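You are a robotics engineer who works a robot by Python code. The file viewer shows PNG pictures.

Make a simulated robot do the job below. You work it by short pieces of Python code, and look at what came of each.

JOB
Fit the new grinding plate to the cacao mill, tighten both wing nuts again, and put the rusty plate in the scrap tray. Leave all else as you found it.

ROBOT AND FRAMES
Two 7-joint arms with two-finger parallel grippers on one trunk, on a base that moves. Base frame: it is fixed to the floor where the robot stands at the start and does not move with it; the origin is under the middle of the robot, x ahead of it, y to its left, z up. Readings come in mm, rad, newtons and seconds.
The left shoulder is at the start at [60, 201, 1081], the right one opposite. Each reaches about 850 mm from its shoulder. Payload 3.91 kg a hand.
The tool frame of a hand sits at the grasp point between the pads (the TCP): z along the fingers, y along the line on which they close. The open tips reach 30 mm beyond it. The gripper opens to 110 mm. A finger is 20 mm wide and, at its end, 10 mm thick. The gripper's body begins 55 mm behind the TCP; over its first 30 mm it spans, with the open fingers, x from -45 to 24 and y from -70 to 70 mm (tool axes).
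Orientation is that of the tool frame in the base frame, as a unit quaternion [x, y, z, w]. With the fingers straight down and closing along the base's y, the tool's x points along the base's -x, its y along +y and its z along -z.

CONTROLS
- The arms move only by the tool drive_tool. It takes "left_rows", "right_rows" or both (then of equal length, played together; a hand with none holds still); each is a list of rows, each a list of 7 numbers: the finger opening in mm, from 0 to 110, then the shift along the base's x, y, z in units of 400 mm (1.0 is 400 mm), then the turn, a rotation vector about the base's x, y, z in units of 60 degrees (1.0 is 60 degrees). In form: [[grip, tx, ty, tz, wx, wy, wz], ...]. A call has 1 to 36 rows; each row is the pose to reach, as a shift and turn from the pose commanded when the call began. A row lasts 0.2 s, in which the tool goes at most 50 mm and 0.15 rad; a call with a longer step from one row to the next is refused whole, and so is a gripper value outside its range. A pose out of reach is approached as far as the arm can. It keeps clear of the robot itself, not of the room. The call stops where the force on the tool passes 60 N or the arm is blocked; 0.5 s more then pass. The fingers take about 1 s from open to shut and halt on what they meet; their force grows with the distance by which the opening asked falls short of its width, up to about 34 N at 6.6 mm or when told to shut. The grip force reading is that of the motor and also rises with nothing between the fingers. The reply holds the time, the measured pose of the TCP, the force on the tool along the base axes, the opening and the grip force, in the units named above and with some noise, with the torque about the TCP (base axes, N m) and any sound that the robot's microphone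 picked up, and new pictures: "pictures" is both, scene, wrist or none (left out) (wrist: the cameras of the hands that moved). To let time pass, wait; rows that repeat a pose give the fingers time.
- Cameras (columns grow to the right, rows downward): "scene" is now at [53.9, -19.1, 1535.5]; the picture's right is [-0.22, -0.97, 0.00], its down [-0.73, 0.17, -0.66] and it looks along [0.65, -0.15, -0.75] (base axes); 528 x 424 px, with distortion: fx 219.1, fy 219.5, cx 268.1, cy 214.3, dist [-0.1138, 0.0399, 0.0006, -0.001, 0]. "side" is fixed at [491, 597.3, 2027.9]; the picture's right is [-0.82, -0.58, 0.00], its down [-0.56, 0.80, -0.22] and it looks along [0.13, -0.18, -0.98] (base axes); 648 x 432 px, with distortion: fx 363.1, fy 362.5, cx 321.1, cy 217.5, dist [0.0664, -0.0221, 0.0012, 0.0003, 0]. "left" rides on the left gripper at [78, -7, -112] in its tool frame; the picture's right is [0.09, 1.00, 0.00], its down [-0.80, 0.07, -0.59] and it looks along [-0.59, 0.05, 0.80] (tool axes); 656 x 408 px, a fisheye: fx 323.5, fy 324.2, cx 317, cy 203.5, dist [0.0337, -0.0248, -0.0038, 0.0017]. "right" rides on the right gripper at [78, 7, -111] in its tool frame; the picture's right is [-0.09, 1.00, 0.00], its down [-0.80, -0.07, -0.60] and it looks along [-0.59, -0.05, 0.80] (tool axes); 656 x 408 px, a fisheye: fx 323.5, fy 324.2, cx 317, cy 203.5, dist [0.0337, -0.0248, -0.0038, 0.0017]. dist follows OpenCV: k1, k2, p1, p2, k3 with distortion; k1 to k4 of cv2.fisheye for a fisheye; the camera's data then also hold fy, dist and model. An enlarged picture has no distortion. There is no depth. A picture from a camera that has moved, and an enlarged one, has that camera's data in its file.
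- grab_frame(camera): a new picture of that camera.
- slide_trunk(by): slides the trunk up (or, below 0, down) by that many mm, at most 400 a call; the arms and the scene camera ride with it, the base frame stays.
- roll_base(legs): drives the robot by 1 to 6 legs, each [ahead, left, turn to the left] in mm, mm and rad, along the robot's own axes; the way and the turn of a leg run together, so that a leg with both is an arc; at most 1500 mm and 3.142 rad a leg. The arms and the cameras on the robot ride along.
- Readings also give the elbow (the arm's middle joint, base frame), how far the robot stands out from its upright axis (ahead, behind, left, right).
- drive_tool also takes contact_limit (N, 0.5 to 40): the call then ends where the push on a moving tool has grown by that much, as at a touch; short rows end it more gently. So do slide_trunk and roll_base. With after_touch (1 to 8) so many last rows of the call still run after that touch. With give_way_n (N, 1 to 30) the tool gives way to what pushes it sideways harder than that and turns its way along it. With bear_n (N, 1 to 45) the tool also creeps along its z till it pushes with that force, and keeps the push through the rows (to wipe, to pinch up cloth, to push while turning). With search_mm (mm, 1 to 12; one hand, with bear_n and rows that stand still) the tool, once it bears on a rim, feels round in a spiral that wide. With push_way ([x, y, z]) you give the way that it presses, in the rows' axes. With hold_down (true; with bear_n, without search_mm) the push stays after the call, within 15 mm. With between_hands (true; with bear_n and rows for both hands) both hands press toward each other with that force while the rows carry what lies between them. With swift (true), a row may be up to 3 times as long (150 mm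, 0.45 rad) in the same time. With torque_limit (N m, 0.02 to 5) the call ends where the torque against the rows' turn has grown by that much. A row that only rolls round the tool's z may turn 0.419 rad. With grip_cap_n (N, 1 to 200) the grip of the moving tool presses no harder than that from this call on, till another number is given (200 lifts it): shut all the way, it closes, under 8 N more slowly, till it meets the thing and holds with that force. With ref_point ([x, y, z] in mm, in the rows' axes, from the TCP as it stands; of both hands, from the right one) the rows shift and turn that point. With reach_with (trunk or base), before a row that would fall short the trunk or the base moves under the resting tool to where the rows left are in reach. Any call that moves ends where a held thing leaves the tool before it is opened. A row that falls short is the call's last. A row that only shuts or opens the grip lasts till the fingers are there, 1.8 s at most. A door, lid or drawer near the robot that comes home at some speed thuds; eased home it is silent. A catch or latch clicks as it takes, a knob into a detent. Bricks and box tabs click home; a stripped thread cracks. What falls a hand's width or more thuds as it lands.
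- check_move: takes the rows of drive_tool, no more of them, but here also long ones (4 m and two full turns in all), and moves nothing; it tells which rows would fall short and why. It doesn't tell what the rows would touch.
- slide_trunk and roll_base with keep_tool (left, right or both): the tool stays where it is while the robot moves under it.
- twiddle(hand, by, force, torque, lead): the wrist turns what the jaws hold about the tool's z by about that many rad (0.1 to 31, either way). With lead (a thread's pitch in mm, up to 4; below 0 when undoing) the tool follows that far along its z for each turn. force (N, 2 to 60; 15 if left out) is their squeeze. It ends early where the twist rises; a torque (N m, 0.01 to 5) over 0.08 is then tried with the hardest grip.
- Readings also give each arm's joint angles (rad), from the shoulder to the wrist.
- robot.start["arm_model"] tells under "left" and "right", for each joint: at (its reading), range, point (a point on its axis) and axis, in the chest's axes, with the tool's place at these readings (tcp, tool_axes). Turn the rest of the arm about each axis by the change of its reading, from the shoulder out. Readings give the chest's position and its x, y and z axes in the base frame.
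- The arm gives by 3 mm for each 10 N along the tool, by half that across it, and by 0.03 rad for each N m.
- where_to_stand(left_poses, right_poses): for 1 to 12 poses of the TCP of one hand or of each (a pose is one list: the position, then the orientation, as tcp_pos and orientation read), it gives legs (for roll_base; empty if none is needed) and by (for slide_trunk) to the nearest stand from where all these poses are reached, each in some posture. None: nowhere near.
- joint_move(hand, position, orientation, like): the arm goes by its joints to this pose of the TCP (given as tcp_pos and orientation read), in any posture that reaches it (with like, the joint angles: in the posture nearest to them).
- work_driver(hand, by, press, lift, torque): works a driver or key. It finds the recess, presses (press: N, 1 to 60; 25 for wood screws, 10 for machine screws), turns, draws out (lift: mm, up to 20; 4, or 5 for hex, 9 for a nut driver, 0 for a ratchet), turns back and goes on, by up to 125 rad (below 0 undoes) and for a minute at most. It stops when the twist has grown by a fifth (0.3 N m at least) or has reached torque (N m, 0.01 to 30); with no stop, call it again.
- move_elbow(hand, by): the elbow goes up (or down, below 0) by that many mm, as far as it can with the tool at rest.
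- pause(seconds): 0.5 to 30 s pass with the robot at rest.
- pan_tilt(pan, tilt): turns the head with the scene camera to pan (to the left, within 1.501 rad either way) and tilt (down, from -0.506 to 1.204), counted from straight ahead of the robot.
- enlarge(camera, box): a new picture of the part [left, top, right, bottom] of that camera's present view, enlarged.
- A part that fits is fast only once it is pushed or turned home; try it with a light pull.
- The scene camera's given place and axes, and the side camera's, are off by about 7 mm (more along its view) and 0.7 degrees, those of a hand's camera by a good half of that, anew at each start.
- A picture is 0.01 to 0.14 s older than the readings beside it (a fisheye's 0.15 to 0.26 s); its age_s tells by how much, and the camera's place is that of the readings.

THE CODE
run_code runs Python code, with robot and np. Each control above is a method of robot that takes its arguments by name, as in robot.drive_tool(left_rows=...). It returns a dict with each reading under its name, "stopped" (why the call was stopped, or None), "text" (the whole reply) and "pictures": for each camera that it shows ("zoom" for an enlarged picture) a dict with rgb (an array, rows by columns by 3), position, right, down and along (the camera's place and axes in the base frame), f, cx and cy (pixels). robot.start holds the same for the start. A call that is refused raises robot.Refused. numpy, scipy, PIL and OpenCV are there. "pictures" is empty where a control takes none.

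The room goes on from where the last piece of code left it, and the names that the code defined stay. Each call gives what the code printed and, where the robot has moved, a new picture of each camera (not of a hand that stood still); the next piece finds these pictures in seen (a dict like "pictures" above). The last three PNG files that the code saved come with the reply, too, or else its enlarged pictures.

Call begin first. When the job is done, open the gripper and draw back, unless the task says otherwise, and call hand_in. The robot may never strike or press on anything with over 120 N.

Request:
begin()

```text
The code runs in /workdir/runs/start0.
t: 0.0
left_tcp_pos: [423.1, 136.7, 1145.4]
left_orientation: [0.0, 1.0, 0.0, 0.0]
left_wrist_force: [-0.1, -0.2, -0.2]
left_wrist_torque: [0.01, 0.03, 0.01]
left_finger_gap: 110.1
left_grasp_force: 0.2
left_joint angles: [-0.382, 0.286, 0.021, 1.588, -0.332, 1.417, 0.478]
left_elbow: [149.7, 279.5, 1398.2]
right_tcp_pos: [373.6, -242.7, 1086.6]
right_orientation: [0.0, 1.0, 0.001, -0.001]
right_wrist_force: [0.9, 0.0, 0.1]
right_wrist_torque: [-0.02, 0.03, -0.02]
right_finger_gap: 110.0
right_grasp_force: 0.0
right_joint angles: [-0.161, 0.084, -0.056, 1.899, -0.367, 1.22, 0.243]
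right_elbow: [87.5, -311.3, 1396.8]
trunk travel left (down, up): [-525.0, 65.0]
robot x, y, heading: [-0.7, -1.1, 0.001]
stands out: [474.0, 287.0, 351.0, 379.0]
chest position: [1.3, -0.7, 1080.6]
chest axes: [[1.0, 0.0, -0.0014], [0.0, 1.0, 0.0002], [0.0014, -0.0002, 1.0]]
head pan, tilt: [-0.225, 0.845]
at 0 s; pictures: scene, right, left, side
```

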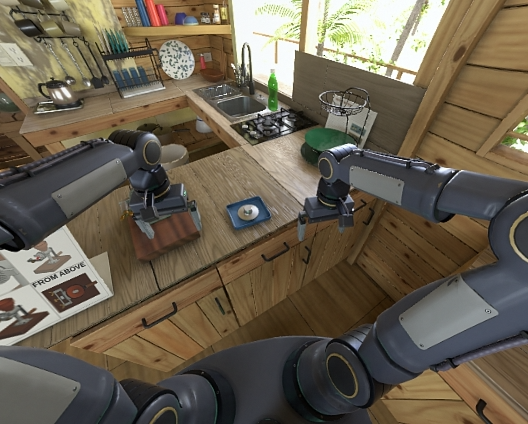

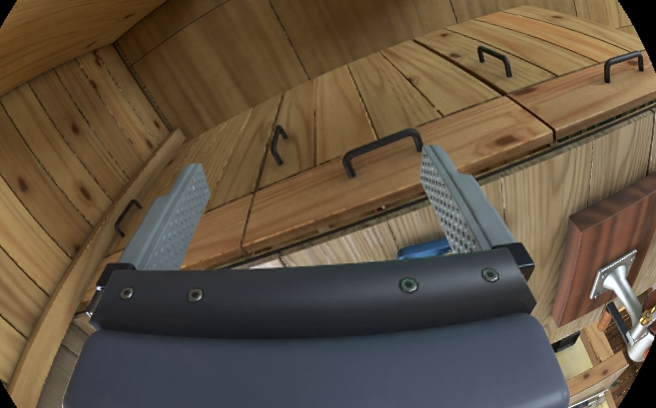

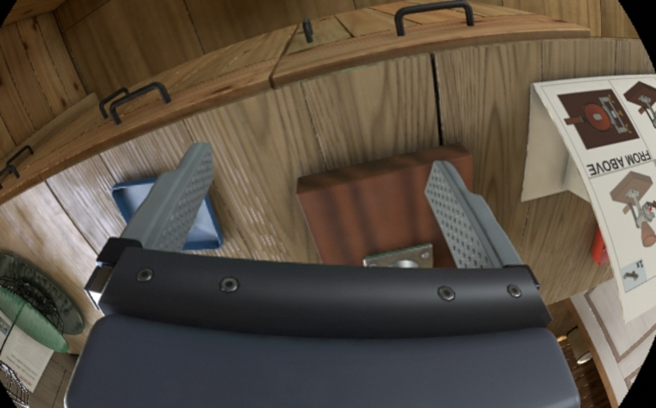

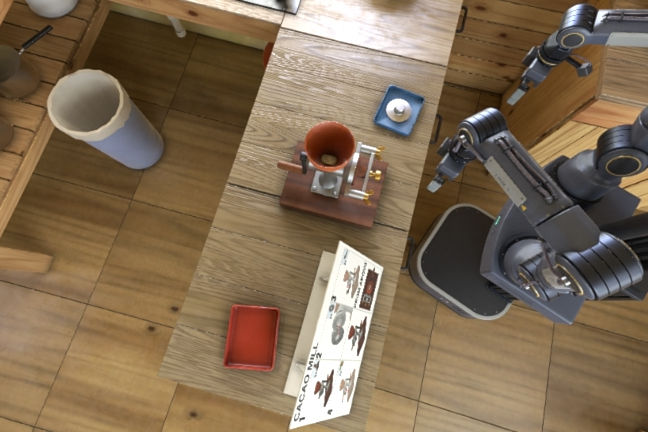

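```python
from PIL import Image
def sv(p,name,s=1):
    im=Image.fromarray(p['rgb'])
    if s!=1: im=im.resize((int(im.width*s),int(im.height*s)),Image.LANCZOS)
    im.save(name)
r=robot.enlarge(camera='side',box=[270,110,410,230]); sv(r['pictures']['zoom'],'a.png'); print(r['text'])
r=robot.enlarge(camera='side',box=[260,235,410,432]); sv(r['pictures']['zoom'],'b.png')
r=robot.enlarge(camera='side',box=[360,75,440,145]); sv(r['pictures']['zoom'],'c.png')
print(robot.start.keys())
print(robot.start['arm_model'])
print({k:v for k,v in r['pictures']['zoom'].items() if k!='rgb'})
print({k:v for k,v in robot.start['pictures']['left'].items() if k!='rgb'})
```

```text
3.65 times; it has an f, cx and cy of its own
dict_keys(['stopped', 'text', 't', 'left_tcp_pos', 'left_orientation', 'left_wrist_force', 'left_wrist_torque', 'left_finger_gap', 'left_grasp_force', 'left_joint angles', 'left_elbow', 'right_tcp_pos', 'right_orientation', 'right_wrist_force', 'right_wrist_torque', 'right_finger_gap', 'right_grasp_force', 'right_joint angles', 'right_elbow', 'trunk travel left (down, up)', 'robot x, y, heading', 'stands out', 'chest position', 'chest axes', 'head pan, tilt', 'pictures', 'arm_model'])
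{'left': {'at': [-0.38188, 0.28641, 0.02094, 1.58895, -0.33126, 1.41651, 0.47857], 'range': [[-2.25147, 2.25147], [-1.46608, 2.05949], [-2.56563, 2.56563], [0.03491, 2.6529], [-2.86234, 2.86234], [-2.00713, 2.00713], [-3.00197, 3.00197]], 'point': [[58.7, 146.4, -150.9], [58.5, 201.7, 0.3], [84.9, 225.0, 95.3], [146.7, 279.5, 317.1], [234.3, 234.1, 302.0], [420.5, 137.5, 269.8], [420.6, 137.5, 199.8]], 'axis': [[-0.0013, 0.3431, 0.9393], [0.3731, 0.8716, -0.3179], [-0.2609, -0.2302, -0.9375], [0.3917, 0.8624, -0.3208], [-0.8775, 0.455, 0.1518], [0.4604, 0.8877, 0.0006], [-0.002, 0.0003, 1.0]], 'slides': [False, False, False, False, False, False, False], 'tcp': [420.9, 137.5, 64.8], 'tool_axes': [[-1.0, -0.0001, -0.002], [-0.0001, 1.0, -0.0003], [0.002, -0.0003, -1.0]]}, 'right': {'at': [-0.16057, 0.08325, -0.05515, 1.89822, -0.36634, 1.22086, 0.24278], 'range': [[-2.25147, 2.25147], [-1.46608, 2.05949], [-2.56563, 2.56563], [0.03491, 2.6529], [-2.86234, 2.86234], [-2.00713, 2.00713], [-3.00197, 3.00197]], 'point': [[58.7, -146.0, -150.8], [58.5, -201.2, 0.4], [66.7, -234.5, 95.8], [85.8, -312.4, 318.4], [176.9, -289.8, 284.3], [370.5, -241.9, 211.9], [370.6, -241.9, 141.9]], 'axis': [[0.0013, 0.3427, -0.9395], [-0.1604, 0.9274, 0.338], [0.0807, -0.329, 0.9409], [-0.1059, 0.9358, 0.3363], [0.9125, 0.2259, -0.3412], [-0.2404, 0.9707, -0.0004], [0.0018, 0.0, -1.0]], 'slides': [False, False, False, False, False, False, False], 'tcp': [370.8, -241.9, 6.9], 'tool_axes': [[-1.0, 0.0, -0.0018], [0.0, 1.0, 0.0], [0.0018, 0.0, -1.0]]}}
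{'position': array([ 491. ,  597.3, 2027.9]), 'right': array([-0.8161, -0.5779,  0.    ]), 'down': array([-0.564 ,  0.7963, -0.2187]), 'along': array([ 0.1264, -0.1785, -0.9758]), 'f': 2281.1, 'cx': -167.3, 'cy': 888.8, 'age_s': 0.12}
{'position': array([ 345.9,  130.6, 1255.1]), 'right': array([-8.630e-02,  9.963e-01,  4.000e-04]), 'down': array([0.8022, 0.0692, 0.5931]), 'along': array([ 0.5908,  0.0515, -0.8052]), 'f': 323.5, 'cx': 317.0, 'cy': 203.5, 'fy': 324.2, 'dist': array([ 0.0337, -0.0248, -0.0038,  0.0017]), 'model': 'fisheye', 'age_s': 0.243}
at 0 s; pictures: a.png, b.png, c.png
```

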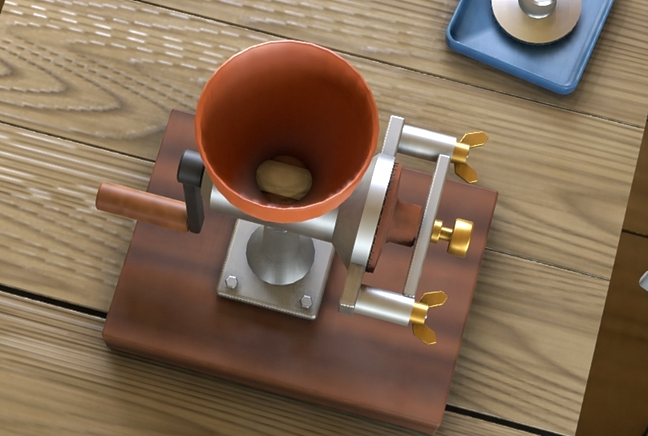

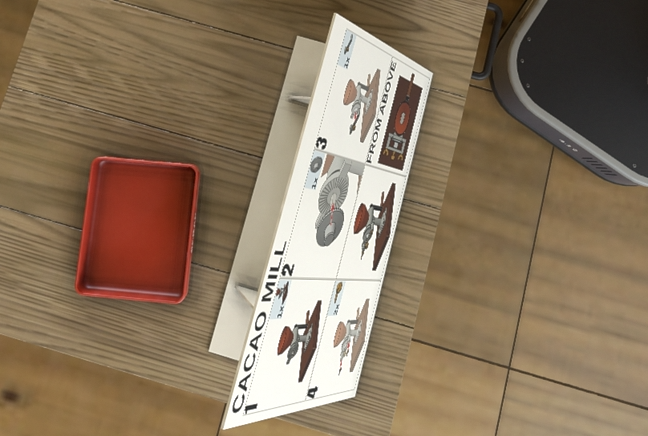

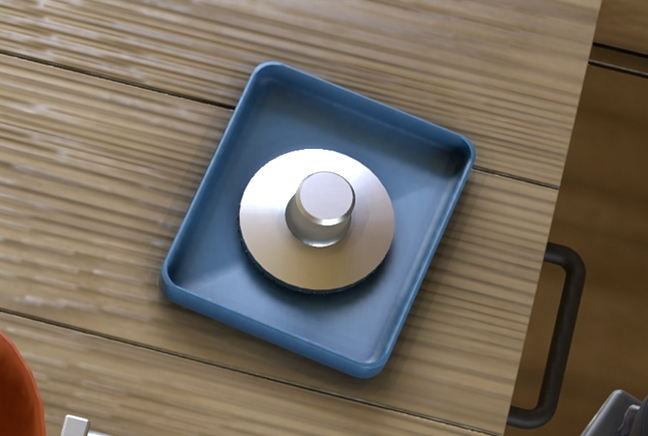

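```python
r=robot.pan_tilt(pan=0.85,tilt=0.75); sv(r['pictures']['scene'],'a.png',2)
r=robot.enlarge(camera='side',box=[310,240,390,320]); sv(r['pictures']['zoom'],'b.png')
r=robot.enlarge(camera='side',box=[335,135,395,215]); sv(r['pictures']['zoom'],'c.png')
```

```text
at 2 s; pictures: scene, side, a.png, b.png, c.png
```

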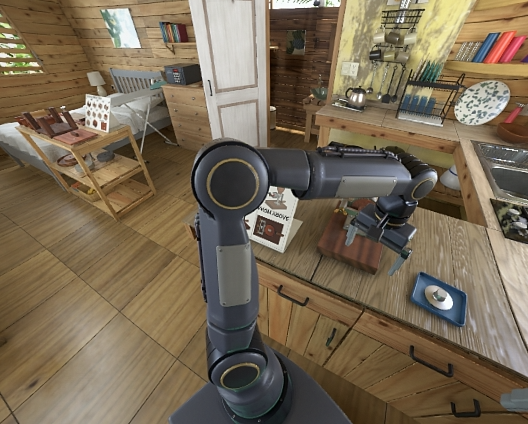

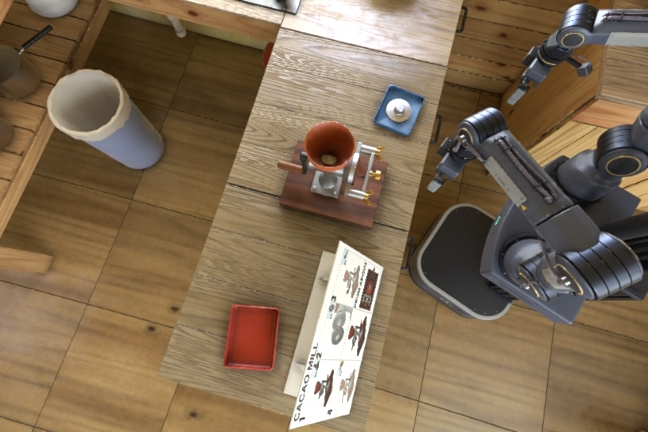

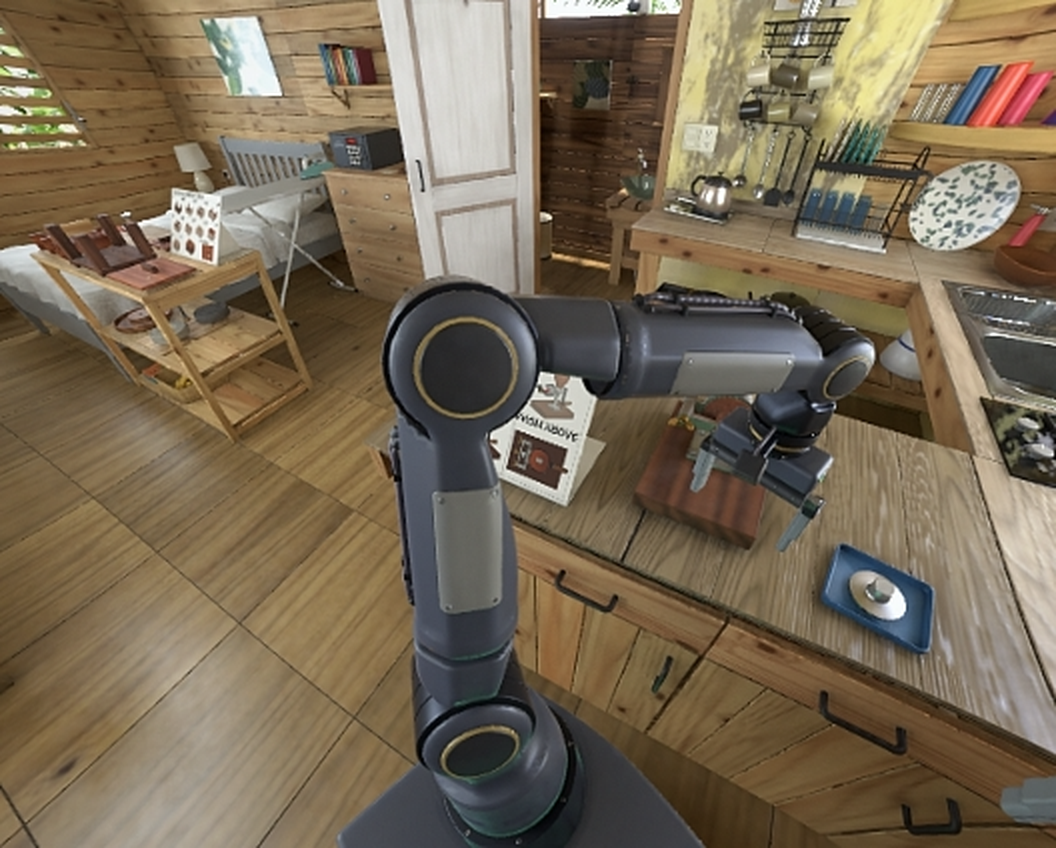

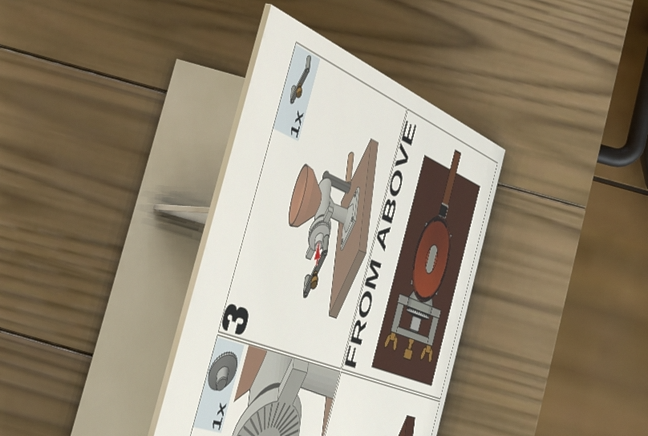

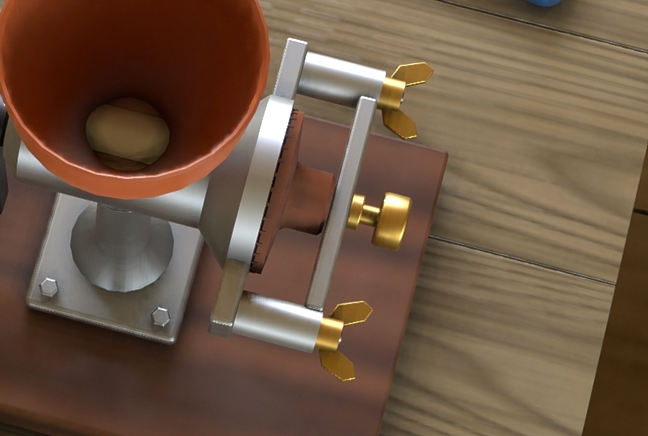

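```python
import cv2
from scipy.spatial.transform import Rotation as R
def ray(p,u,v):
    f=p['f']; fy=p.get('fy',f)
    K=np.array([[f,0,p['cx']],[0,fy,p['cy']],[0,0,1.]])
    pt=np.array([[[u,v]]],float)
    if 'dist' in p and p['dist'] is not None:
        if p.get('model')=='fisheye':
            x,y=cv2.fisheye.undistortPoints(pt,K,np.array(p['dist'],float))[0,0]
        else:
            x,y=cv2.undistortPointsIter(pt,K,np.array(p['dist'],float),None,None,(3,100,1e-9))[0,0]
    else:
        x=(u-p['cx'])/f; y=(v-p['cy'])/fy
    d=np.array(p['along'])+x*np.array(p['right'])+y*np.array(p['down'])
    return np.array(p['position'],float), d/np.linalg.norm(d)
def proj(p,X):
    X=np.atleast_2d(np.array(X,float))-np.array(p['position'])
    c=np.stack([X@np.array(p['right']),X@np.array(p['down']),X@np.array(p['along'])],1)
    f=p['f']; fy=p.get('fy',f)
    K=np.array([[f,0,p['cx']],[0,fy,p['cy']],[0,0,1.]])
    if 'dist' in p and p['dist'] is not None:
        if p.get('model')=='fisheye':
            return cv2.fisheye.projectPoints(c[None],np.zeros(3),np.zeros(3),K,np.array(p['dist'],float))[0].reshape(-1,2)
        return cv2.projectPoints(c,np.zeros(3),np.zeros(3),K,np.array(p['dist'],float))[0].reshape(-1,2)
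    return np.stack([p['cx']+f*c[:,0]/c[:,2],p['cy']+fy*c[:,1]/c[:,2]],1)
def onz(p,u,v,z):
    o,d=ray(p,u,v); return o+d*(z-o[2])/d[2]
def tri(*obs):
    A=np.zeros((3,3));b=np.zeros(3);rs=[]
    for p,u,v in obs:
        o,d=ray(p,u,v);M=np.eye(3)-np.outer(d,d);A+=M;b+=M@o;rs.append((o,d))
    X=np.linalg.solve(A,b)
    return X,[round(float(np.linalg.norm(np.cross(X-o,d))),1) for o,d in rs]
np.set_printoptions(precision=2,suppress=True,linewidth=150)
S0=robot.start['pictures']['side']; C0=robot.start['pictures']['scene']
print({k:v for k,v in C0.items() if k!='rgb'})
print('plate',tri((S0,399.5,107),(C0,248.5,211)))
print('board corner',tri((S0,372,226),(C0,137.5,257)))
print('board corner2',tri((S0,388,164),(C0,201,233)))
for uv in [(456,30),(411,225),(367,420),(283,28),(160,376),(252,337),(341,241),(383,267),(290,429),(350,413)]:
    print(uv,onz(S0,*uv,860))
```

```text
{'position': array([  53.9,  -19.1, 1535.5]), 'right': array([-0.22, -0.97,  0.  ]), 'down': array([-0.73,  0.17, -0.66]), 'along': array([ 0.65, -0.15, -0.75]), 'f': 219.1, 'cx': 268.1, 'cy': 214.3, 'fy': 219.5, 'dist': array([-0.11,  0.04,  0.  , -0.  ,  0.  ]), 'model': 'radial', 'age_s': 0.106}
plate (array([641.85, -75.87, 896.74]), [2.2, 2.2])
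board corner (array([492.82, 323.26, 922.98]), [4.1, 4.1])
board corner2 (array([564.22, 114.92, 901.98]), [3.4, 3.4])
(456, 30) [ 646.97 -472.36  860.  ]
(411, 225) [388.09 234.37 860.  ]
(367, 420) [188.97 795.29 860.  ]
(283, 28) [1169.4  -118.45  860.  ]
(160, 376) [ 752.81 1047.94  860.  ]
(252, 337) [598.3  809.55 860.  ]
(341, 241) [544.29 410.23 860.  ]
(383, 267) [387.7  401.76 860.  ]
(290, 429) [356.1 941.9 860. ]
(350, 413) [238.74 808.91 860.  ]
at 2 s; pictures: none, as the robot has not moved
```

```python
r=robot.pan_tilt(pan=-1.5,tilt=0.9); sv(r['pictures']['scene'],'a.png',1.6); PR=r['pictures']['scene']
r=robot.pan_tilt(pan=1.5,tilt=0.9); sv(r['pictures']['scene'],'b.png',1.6); PL=r['pictures']['scene']
for uv in [(605,25),(597,98),(647,110),(500,110),(550,200),(647,200),(470,205),(412,275),(490,318),(647,400)]:
    print(uv,onz(S0,*uv,0),onz(S0,*uv,860))
```

```text
(605, 25) [   24.47 -1799.5      0.  ] [ 222.32 -783.06  860.  ]
(597, 98) [ -165.48 -1323.56     0.  ] [ 112.92 -508.95  860.  ]
(647, 110) [ -434.02 -1412.8      0.  ] [ -41.74 -560.35  860.  ]
(500, 110) [ 260.02 -937.23    0.  ] [ 357.98 -286.46  860.  ]
(550, 200) [-243.85 -605.77    0.  ] [ 67.79 -95.57 860.  ]
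(647, 200) [-669.58 -906.5     0.  ] [-177.4  -268.76  860.  ]
(470, 205) [ 102.78 -324.84    0.  ] [267.42  66.23 860.  ]
(412, 275) [158.79 202.22   0.  ] [299.67 369.77 860.  ]
(490, 318) [-292.28  154.77   -0.  ] [ 39.9  342.44 860.  ]
(647, 400) [-1094.7     49.61     0.  ] [-422.23  281.88  860.  ]
at 7 s; pictures: scene, side, a.png, b.png
```

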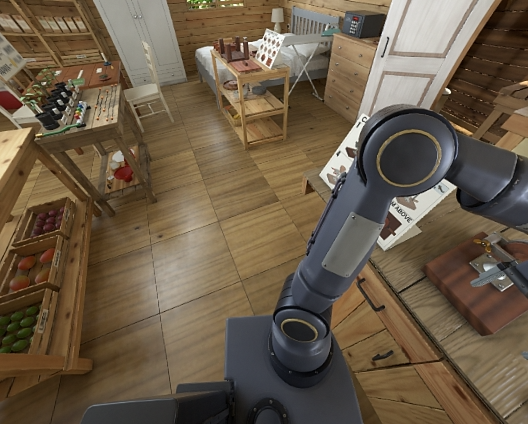

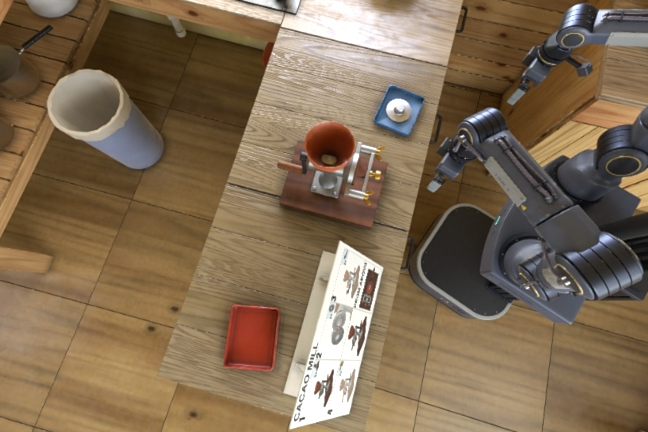

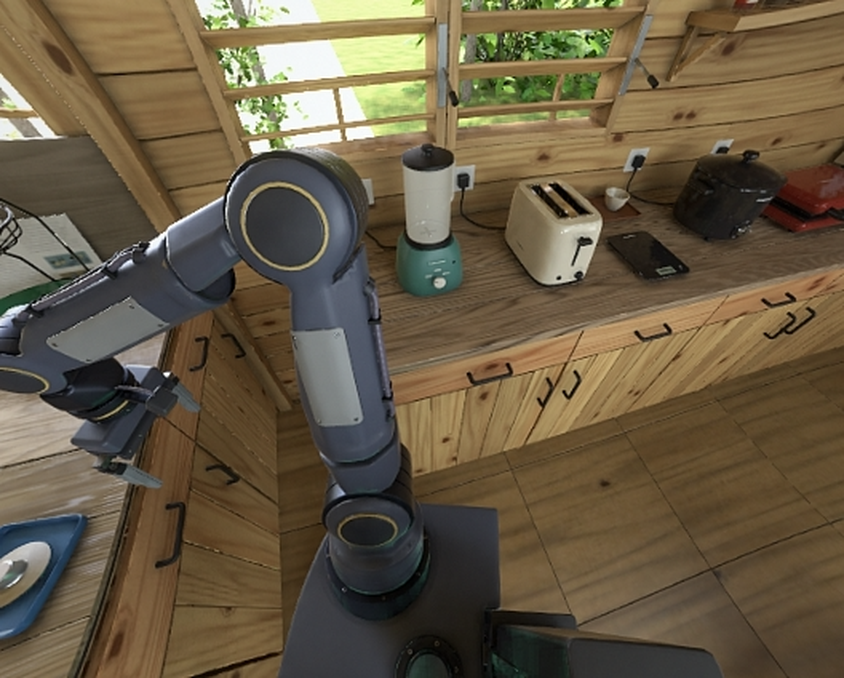

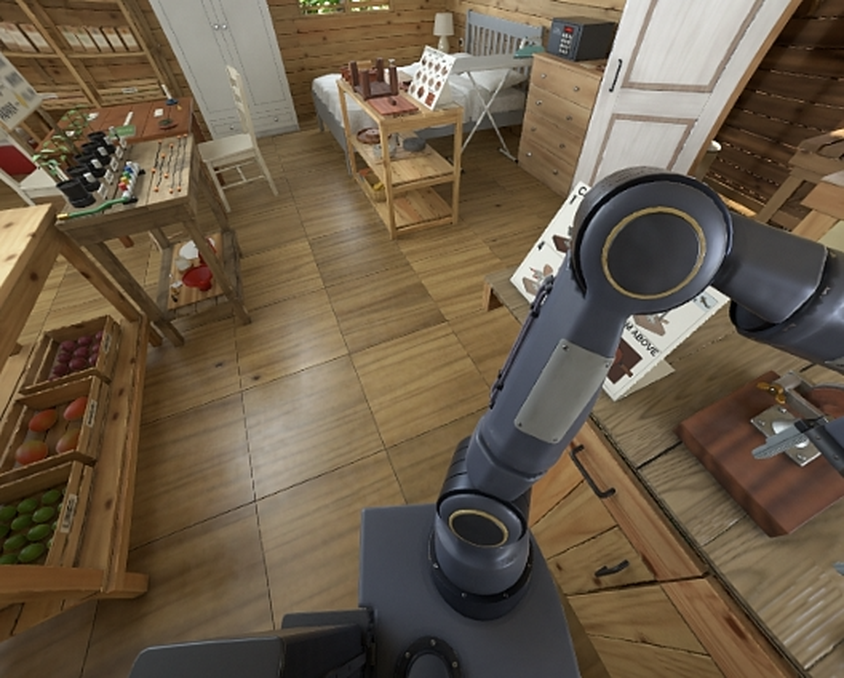

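```python
n=np.array([0.94,0.34,0]); t=np.array([-0.34,0.94,0])
for uv in [(148,595),(160,345),(0,640),(248,322)]:
    X=onz(PL,uv[0]/1.6,uv[1]/1.6,0); print(uv,X,X@n,X@t)
for uv in [(420,475),(640,415),(843,345)]:
    X=onz(PR,uv[0]/1.6,uv[1]/1.6,0); print(uv,X,X@n,X@t)
for uv in [(400,372),(640,310),(843,268)]:
    X=onz(PR,uv[0]/1.6,uv[1]/1.6,880); print(uv,X,X@n,X@t)
```

```text
(148, 595) [-1070.24   171.11     0.  ] -947.8446511892722 524.72782233528
(160, 345) [-1513.63  1393.42     0.  ] -949.0478489251686 1824.4468112821655
(0, 640) [-1492.23   109.04     0.  ] -1365.620241560821 609.8541833631655
(248, 322) [-1012.11  1532.41     0.  ] -430.3604762918409 1784.5803142091754
(420, 475) [  48.7  -558.68    0.  ] -144.17882586061648 -541.7195466642025
(640, 415) [-1020.23  -910.42     0.  ] -1268.5567872090703 -508.9147120301843
(843, 345) [-2441.97 -1458.17     0.  ] -2791.230622361371 -540.41449531127
(400, 372) [  72.06 -508.    880.  ] -104.98646137993765 -502.01416270444594
(640, 310) [-542.86 -748.13  880.  ] -764.6551480736256 -518.6673194470973
(843, 268) [-1275.26  -992.88   880.  ] -1536.326103002234 -499.7143422373235
at 7 s; pictures: none, as the robot has not moved
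```

```python
r=robot.roll_base(legs=[[-280,-70,0],[0,0,0.347]]); print(r['text'])
r=robot.pan_tilt(pan=0.3,tilt=0.6); sv(r['pictures']['scene'],'a.png',2)
```

```text
t: 10.4
left_tcp_pos: [79.9, 199.7, 1144.3]
left_orientation: [-0.169, 0.986, 0.001, 0.0]
left_wrist_force: [-0.7, 0.3, 0.2]
left_wrist_torque: [0.0, 0.03, 0.04]
left_finger_gap: 110.1
left_grasp_force: 0.0
left_joint angles: [-0.382, 0.286, 0.021, 1.588, -0.33, 1.417, 0.478]
left_elbow: [-224.9, 244.9, 1400.6]
right_tcp_pos: [158.8, -174.9, 1086.1]
right_orientation: [-0.168, 0.986, -0.001, -0.002]
right_wrist_force: [-0.9, -0.1, 0.5]
right_wrist_torque: [0.0, -0.01, -0.01]
right_finger_gap: 110.0
right_grasp_force: 0.1
right_joint angles: [-0.161, 0.084, -0.056, 1.897, -0.367, 1.223, 0.243]
right_elbow: [-88.0, -337.1, 1398.8]
trunk travel left (down, up): [-525.0, 65.0]
robot x, y, heading: [-275.6, -70.1, 0.336]
stands out: [475.0, 287.0, 350.0, 380.0]
chest position: [-272.6, -70.5, 1081.0]
chest axes: [[0.9432, 0.3323, -0.0014], [-0.3323, 0.9432, 0.0003], [0.0014, 0.0002, 1.0]]
head pan, tilt: [1.497, 0.901]
at 12 s; pictures: scene, right, left, side, a.png
```

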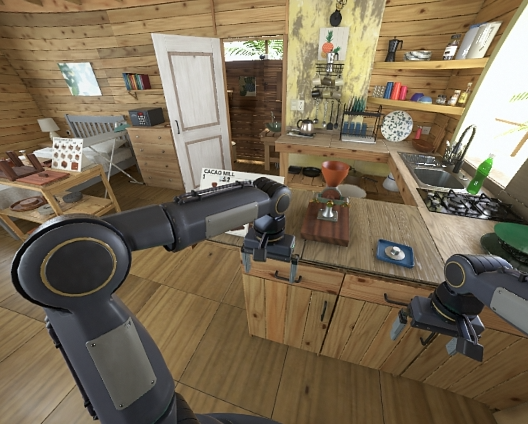

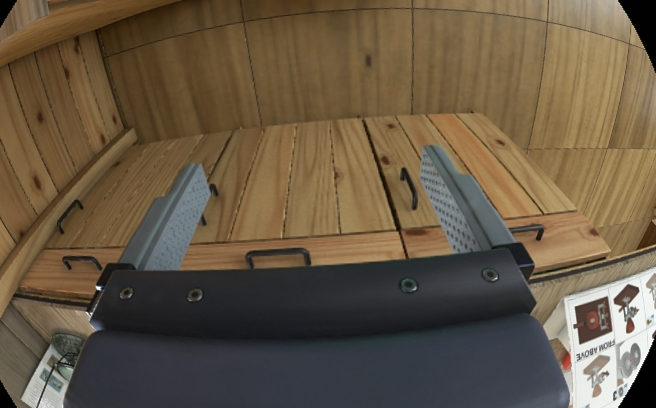

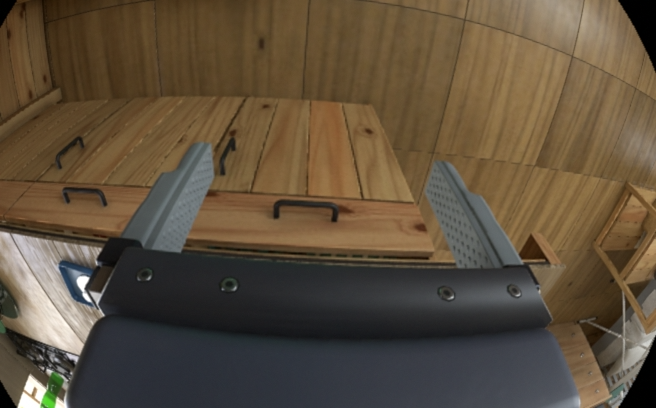

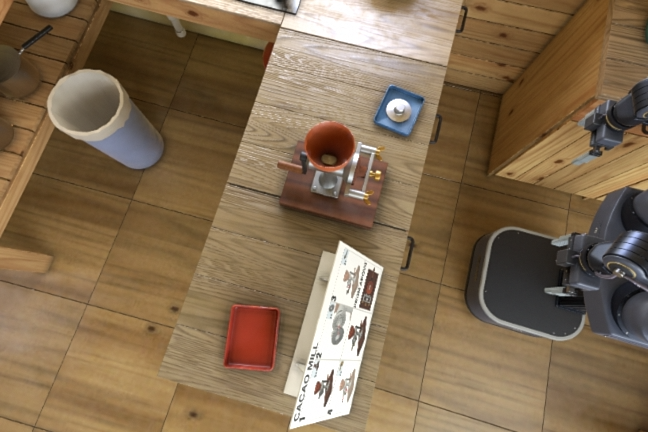

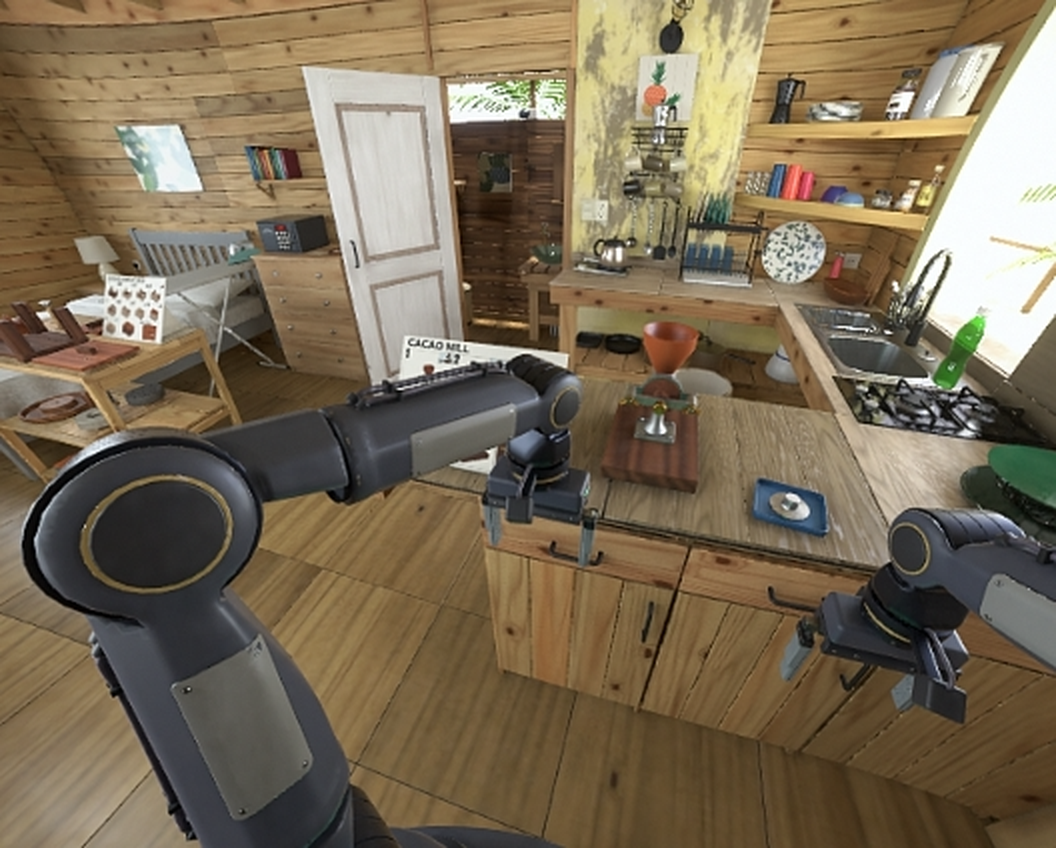

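```python
HD=0.347
def setW(h):
    global HD,n,t,RW
    HD=h; n=np.array([np.cos(h),np.sin(h),0]); t=np.array([-np.sin(h),np.cos(h),0]); RW=np.stack([n,t,[0,0,1]],1)
setW(HD)
def W(a,b,c): return RW@np.array([a,b,c],float)
def toW(X): return RW.T@np.array(X,float)
ST={}
def upd(r):
    for k,v in r.items():
        if k not in('pictures','text'): ST[k]=v
    return r
def pose(h): return np.array(ST[h+'_tcp_pos'],float),R.from_quat(ST[h+'_orientation'])
def ori(pitch=0,roll=0,yaw=0):
    # pitch: deg down from level, yaw: deg to the left of n, roll: deg about tool z; roll 0 = camera on top (tool x up)
    base=R.from_matrix(np.array([[0,0,1],[0,-1,0],[1,0,0.]]))
    return R.from_matrix(RW)*R.from_euler('z',yaw,degrees=True)*R.from_euler('y',pitch,degrees=True)*base*R.from_euler('z',roll,degrees=True)
GR={'left':110,'right':110}
def mkrows(h,P,Q=None,grip=None,step=40,astep=0.13,hold=0,N=None):
    p0,q0=pose(h)
    if Q is None: Q=q0
    if P is None: P=p0
    g=GR[h] if grip is None else grip
    d=np.array(P)-p0; w=(Q*q0.inv()).as_rotvec()
    if N is None: N=max(1,int(np.ceil(np.linalg.norm(d)/step)),int(np.ceil(np.linalg.norm(w)/astep)))
    rows=[[g,*(d*i/N/400),*(w*i/N/(np.pi/3))] for i in range(1,N+1)]
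    rows+= [rows[-1]]*hold
    return [[float(x) for x in r] for r in rows]
def rep(h):
    p,q=pose(h); M=RW.T@q.as_matrix()
    print(h,'W',toW(p),'z',M[:,2].round(3).tolist(),'x',M[:,0].round(3).tolist(),'F',toW(ST[h+'_wrist_force']),'T',toW(ST[h+'_wrist_torque']),'gap',ST[h+'_finger_gap'],'gf',ST[h+'_grasp_force'],'j',ST[h+'_joint angles'],'stop',ST.get('stopped'))
def go(h,P,Q=None,grip=None,step=40,astep=0.13,hold=0,quiet=False,**kw):
    rows=mkrows(h,P,Q,grip,step,astep,hold)
    if grip is not None: GR[h]=grip
    r=upd(robot.drive_tool(**{h+'_rows':rows},pictures='none',**kw))
    if not quiet: rep(h)
    ex=[l for l in r['text'].split('\n') if not l.startswith(('t:','left_','right_','trunk travel','robot x','stands out','chest','head pan'))]
    if ex: print(ex)
    return r
def chk(h,P,Q=None):
    r=robot.check_move(**{h+'_rows':mkrows(h,P,Q)}); print(r['text']); return r
upd(robot.pause(seconds=0.5))
rep('left');rep('right')
print(toW([*ST['robot x, y, heading'][:2],0]))
chk('left',W(280,230,1120),ori(0,180))
chk('left',W(280,230,1120),ori(0,90))
chk('left',W(280,230,1120),ori(0,-90))
chk('left',W(280,230,1120),ori(0,0))
chk('right',W(330,-50,1050),ori(0,180))
chk('right',W(330,-50,1050),ori(0,0))
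print(robot.where_to_stand(left_poses=[[*W(520,80,1040),*ori(0,0).as_quat()],[*W(400,-20,1040),*ori(0,0).as_quat()]])['text'])
```

```text
left W [ 143.27  160.33 1144.3 ] z [0.0, 0.002, -1.0] x [-1.0, 0.008, -0.0] F [ 0.46 -0.49  0.1 ] T [ 0.04  0.02 -0.03] gap 110.1 gf 0.1 j [-0.382, 0.288, 0.021, 1.588, -0.332, 1.417, 0.478] stop None
right W [  89.63 -218.82 1086.1 ] z [-0.004, -0.001, -1.0] x [-1.0, 0.009, 0.004] F [ 0.12  0.91 -0.6 ] T [0.02 0.   0.03] gap 110.0 gf 0.1 j [-0.161, 0.084, -0.056, 1.897, -0.365, 1.223, 0.243] stop None
[-283.01   27.8     0.  ]
every row is in reach
every row is in reach
every row is in reach
every row is in reach
every row is in reach
every row is in reach
legs: [[75.0, 0.0, 0.0]]
by: 0.0
at 13 s; pictures: scene, side
```

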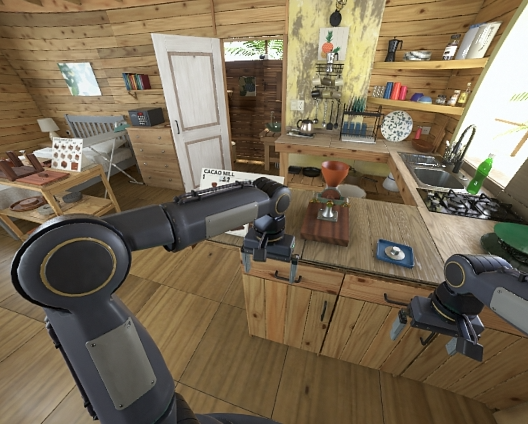

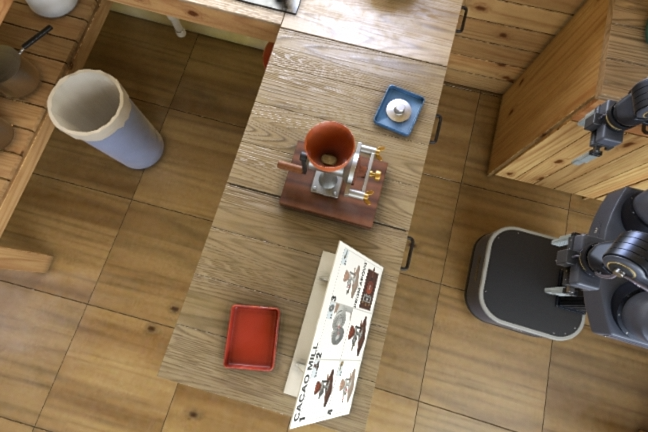

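```python
go('left',W(270,430,1130),ori(35,180))
r=robot.grab_frame(camera='left'); sv(r['pictures']['left'],'a.png',1.5)
```

```text
left W [ 271.95  434.73 1131.2 ] z [0.816, -0.002, -0.579] x [-0.579, 0.002, -0.816] F [ 0.68 -0.46  1.3 ] T [-0.03 -0.02  0.02] gap 110.1 gf 0.0 j [0.429, 0.162, 0.026, 1.744, 0.508, 0.274, -1.004] stop None
["left joints allow a turn about the tool's z of: [3.316, -4.538]"]
at 15 s; pictures: scene, left, side, a.png
```

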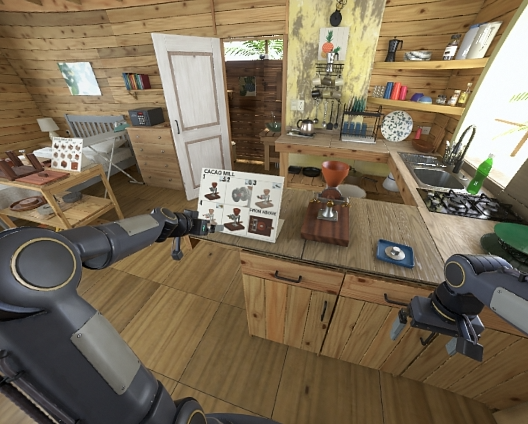

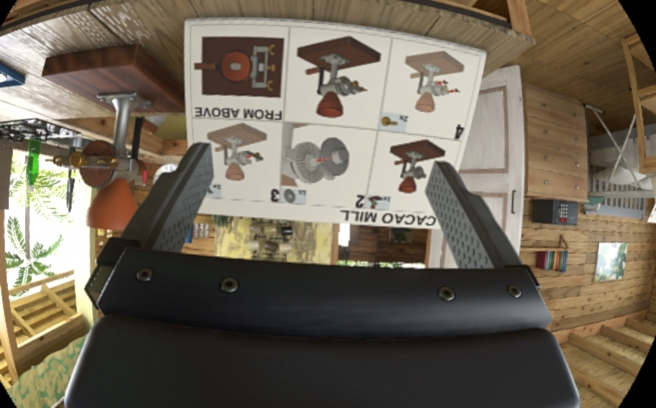

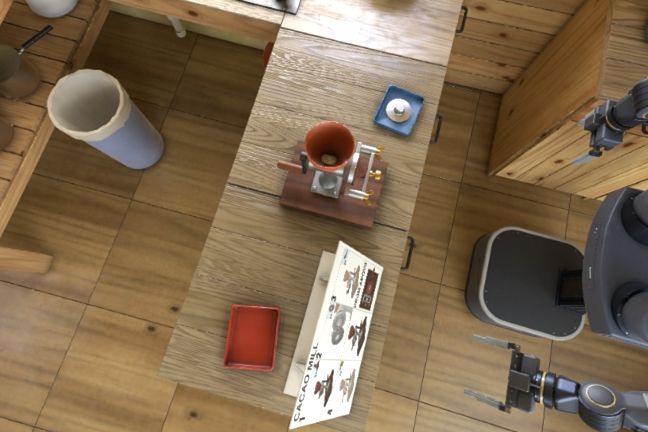

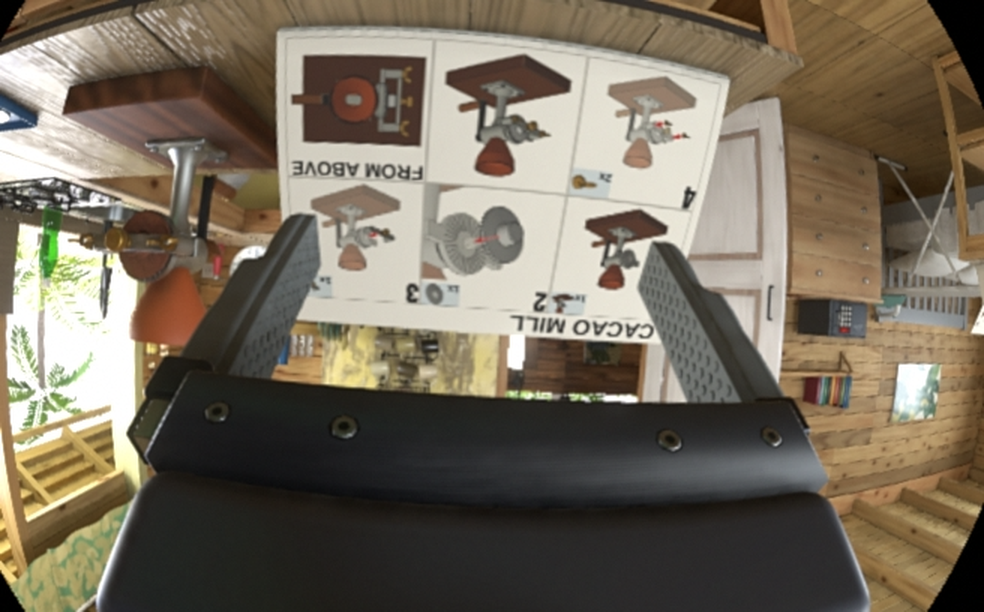

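```python
def zoom(cam,box,name,rot=0,s=1):
    p=robot.enlarge(camera=cam,box=[int(round(b)) for b in box])['pictures']['zoom']
    im=Image.fromarray(p['rgb'])
    if s!=1: im=im.resize((int(im.width*s),int(im.height*s)),Image.LANCZOS)
    if rot: im=im.rotate(rot,expand=True)
    im.save(name); return p
zoom('left',[275,120,380,205],'a.png',180,1.6)
zoom('left',[195,118,290,205],'b.png',180,1.6)
zoom('left',[375,38,485,135],'c.png',180,1.6);
```

```text
at 15 s; pictures: a.png, b.png, c.png
```

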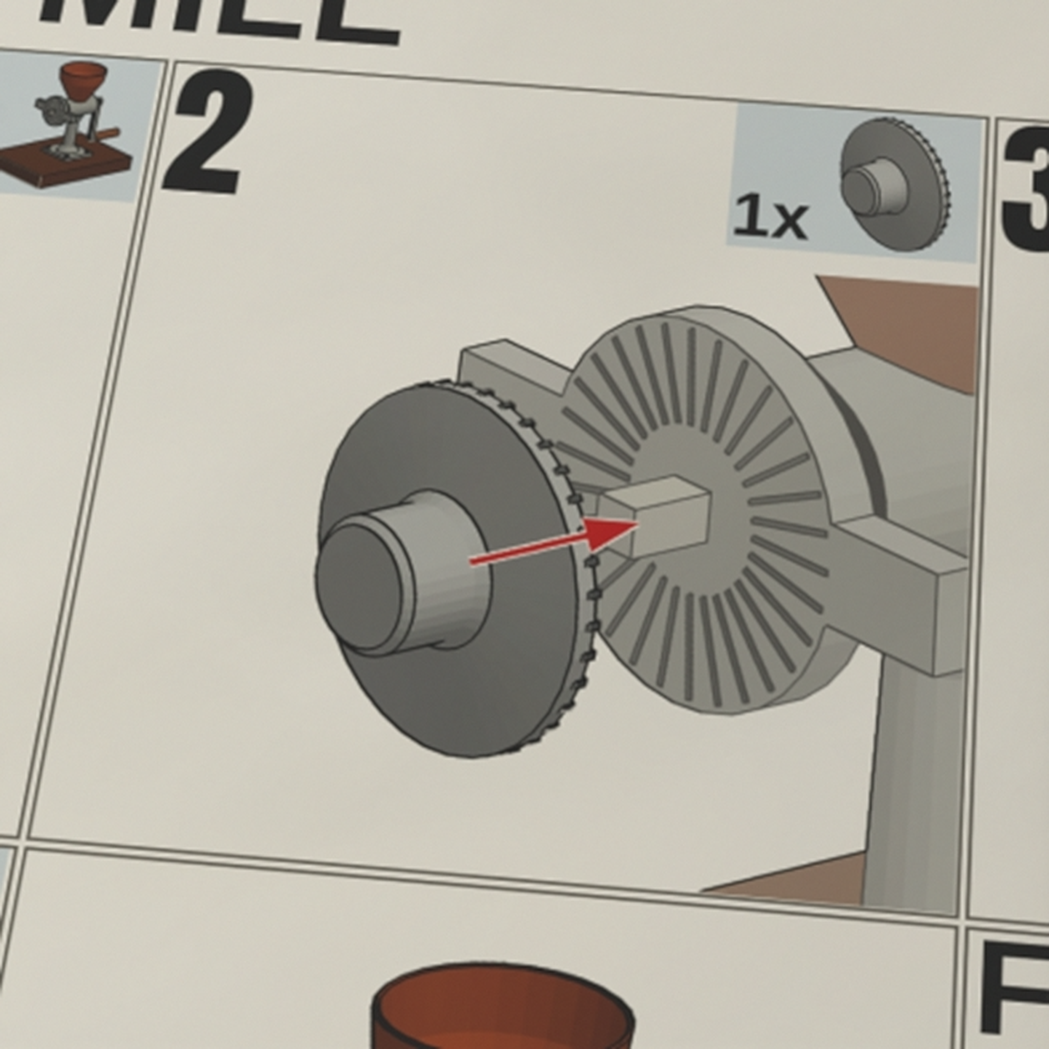

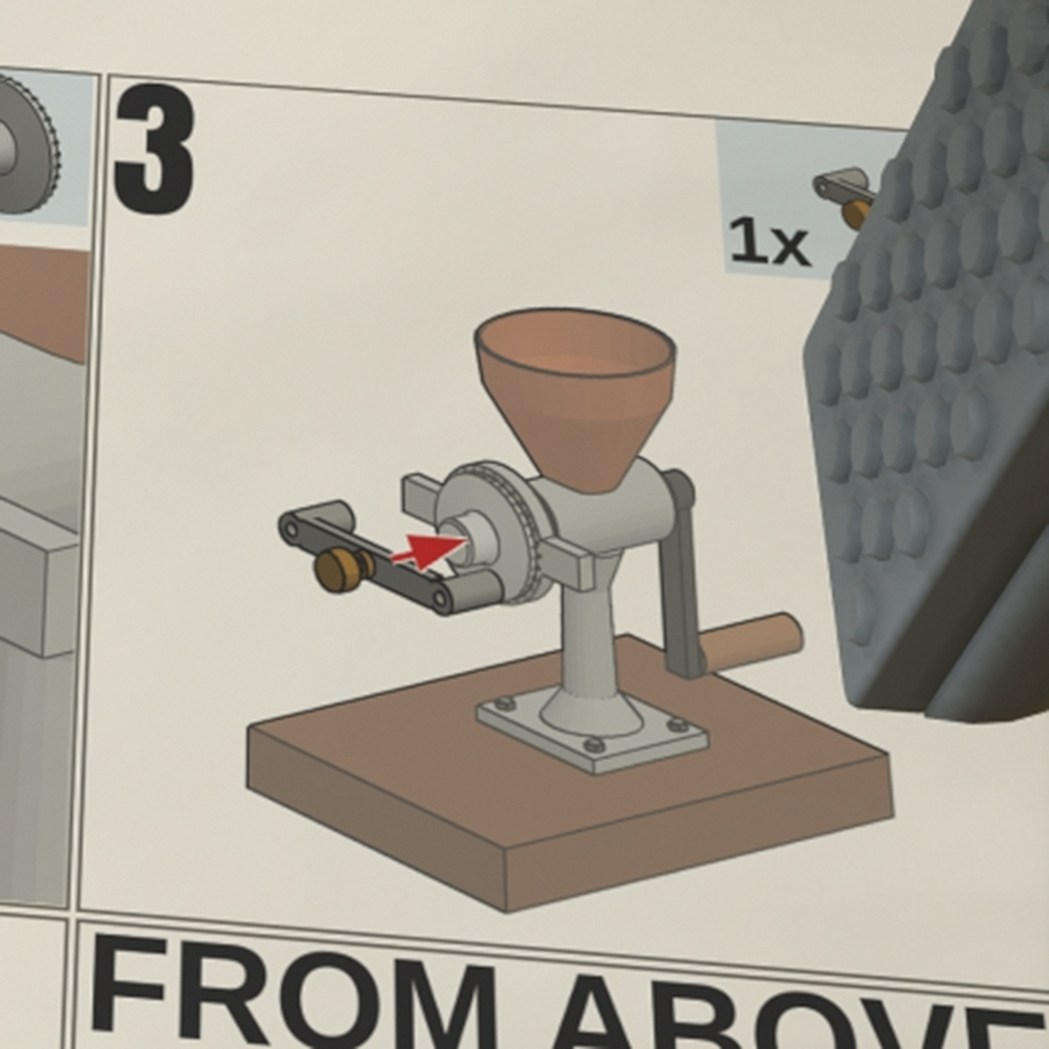

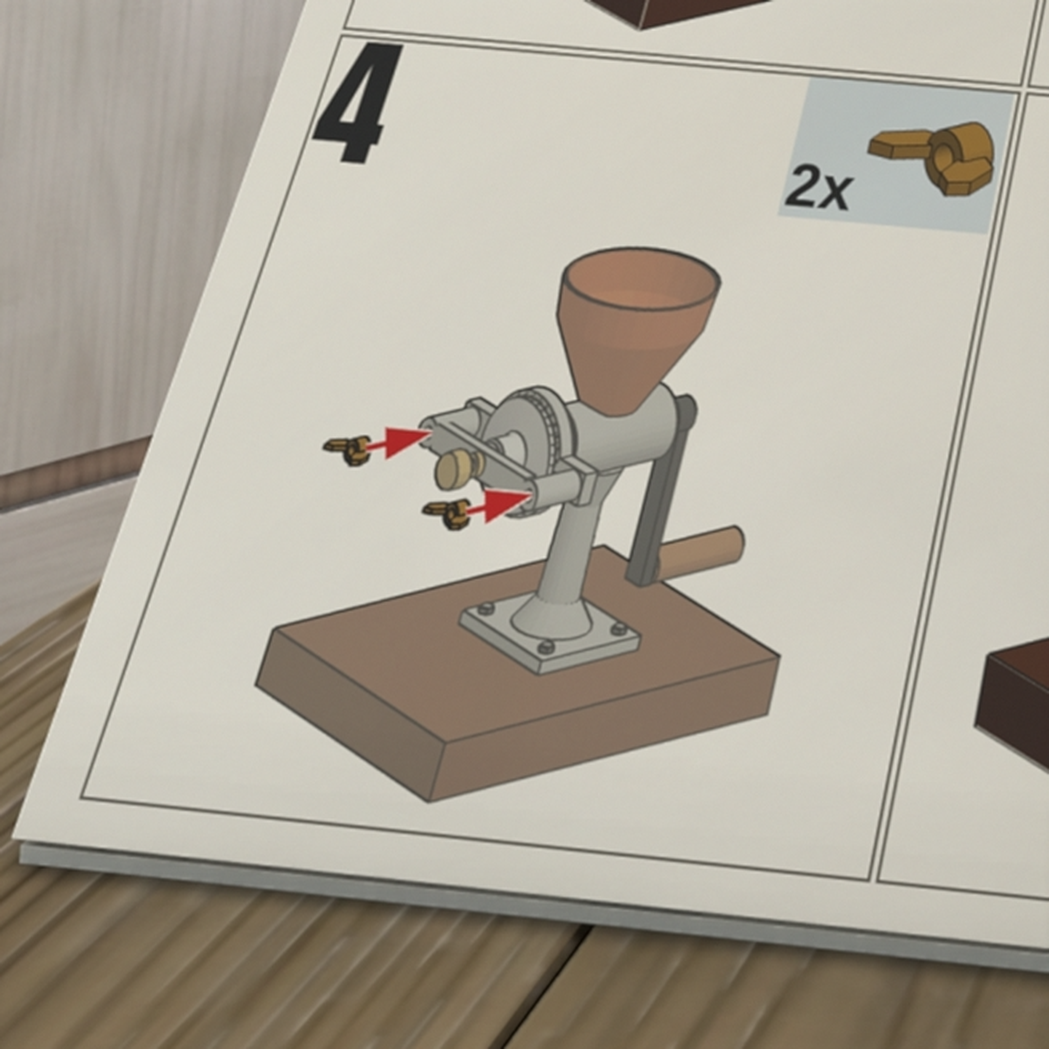

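```python
zoom('left',[190,25,295,110],'a.png',180,1.6)
zoom('left',[285,30,390,125],'b.png',180,1.6)
zoom('left',[360,130,465,215],'c.png',180,1.6);
```

```text
at 15 s; pictures: a.png, b.png, c.png
```

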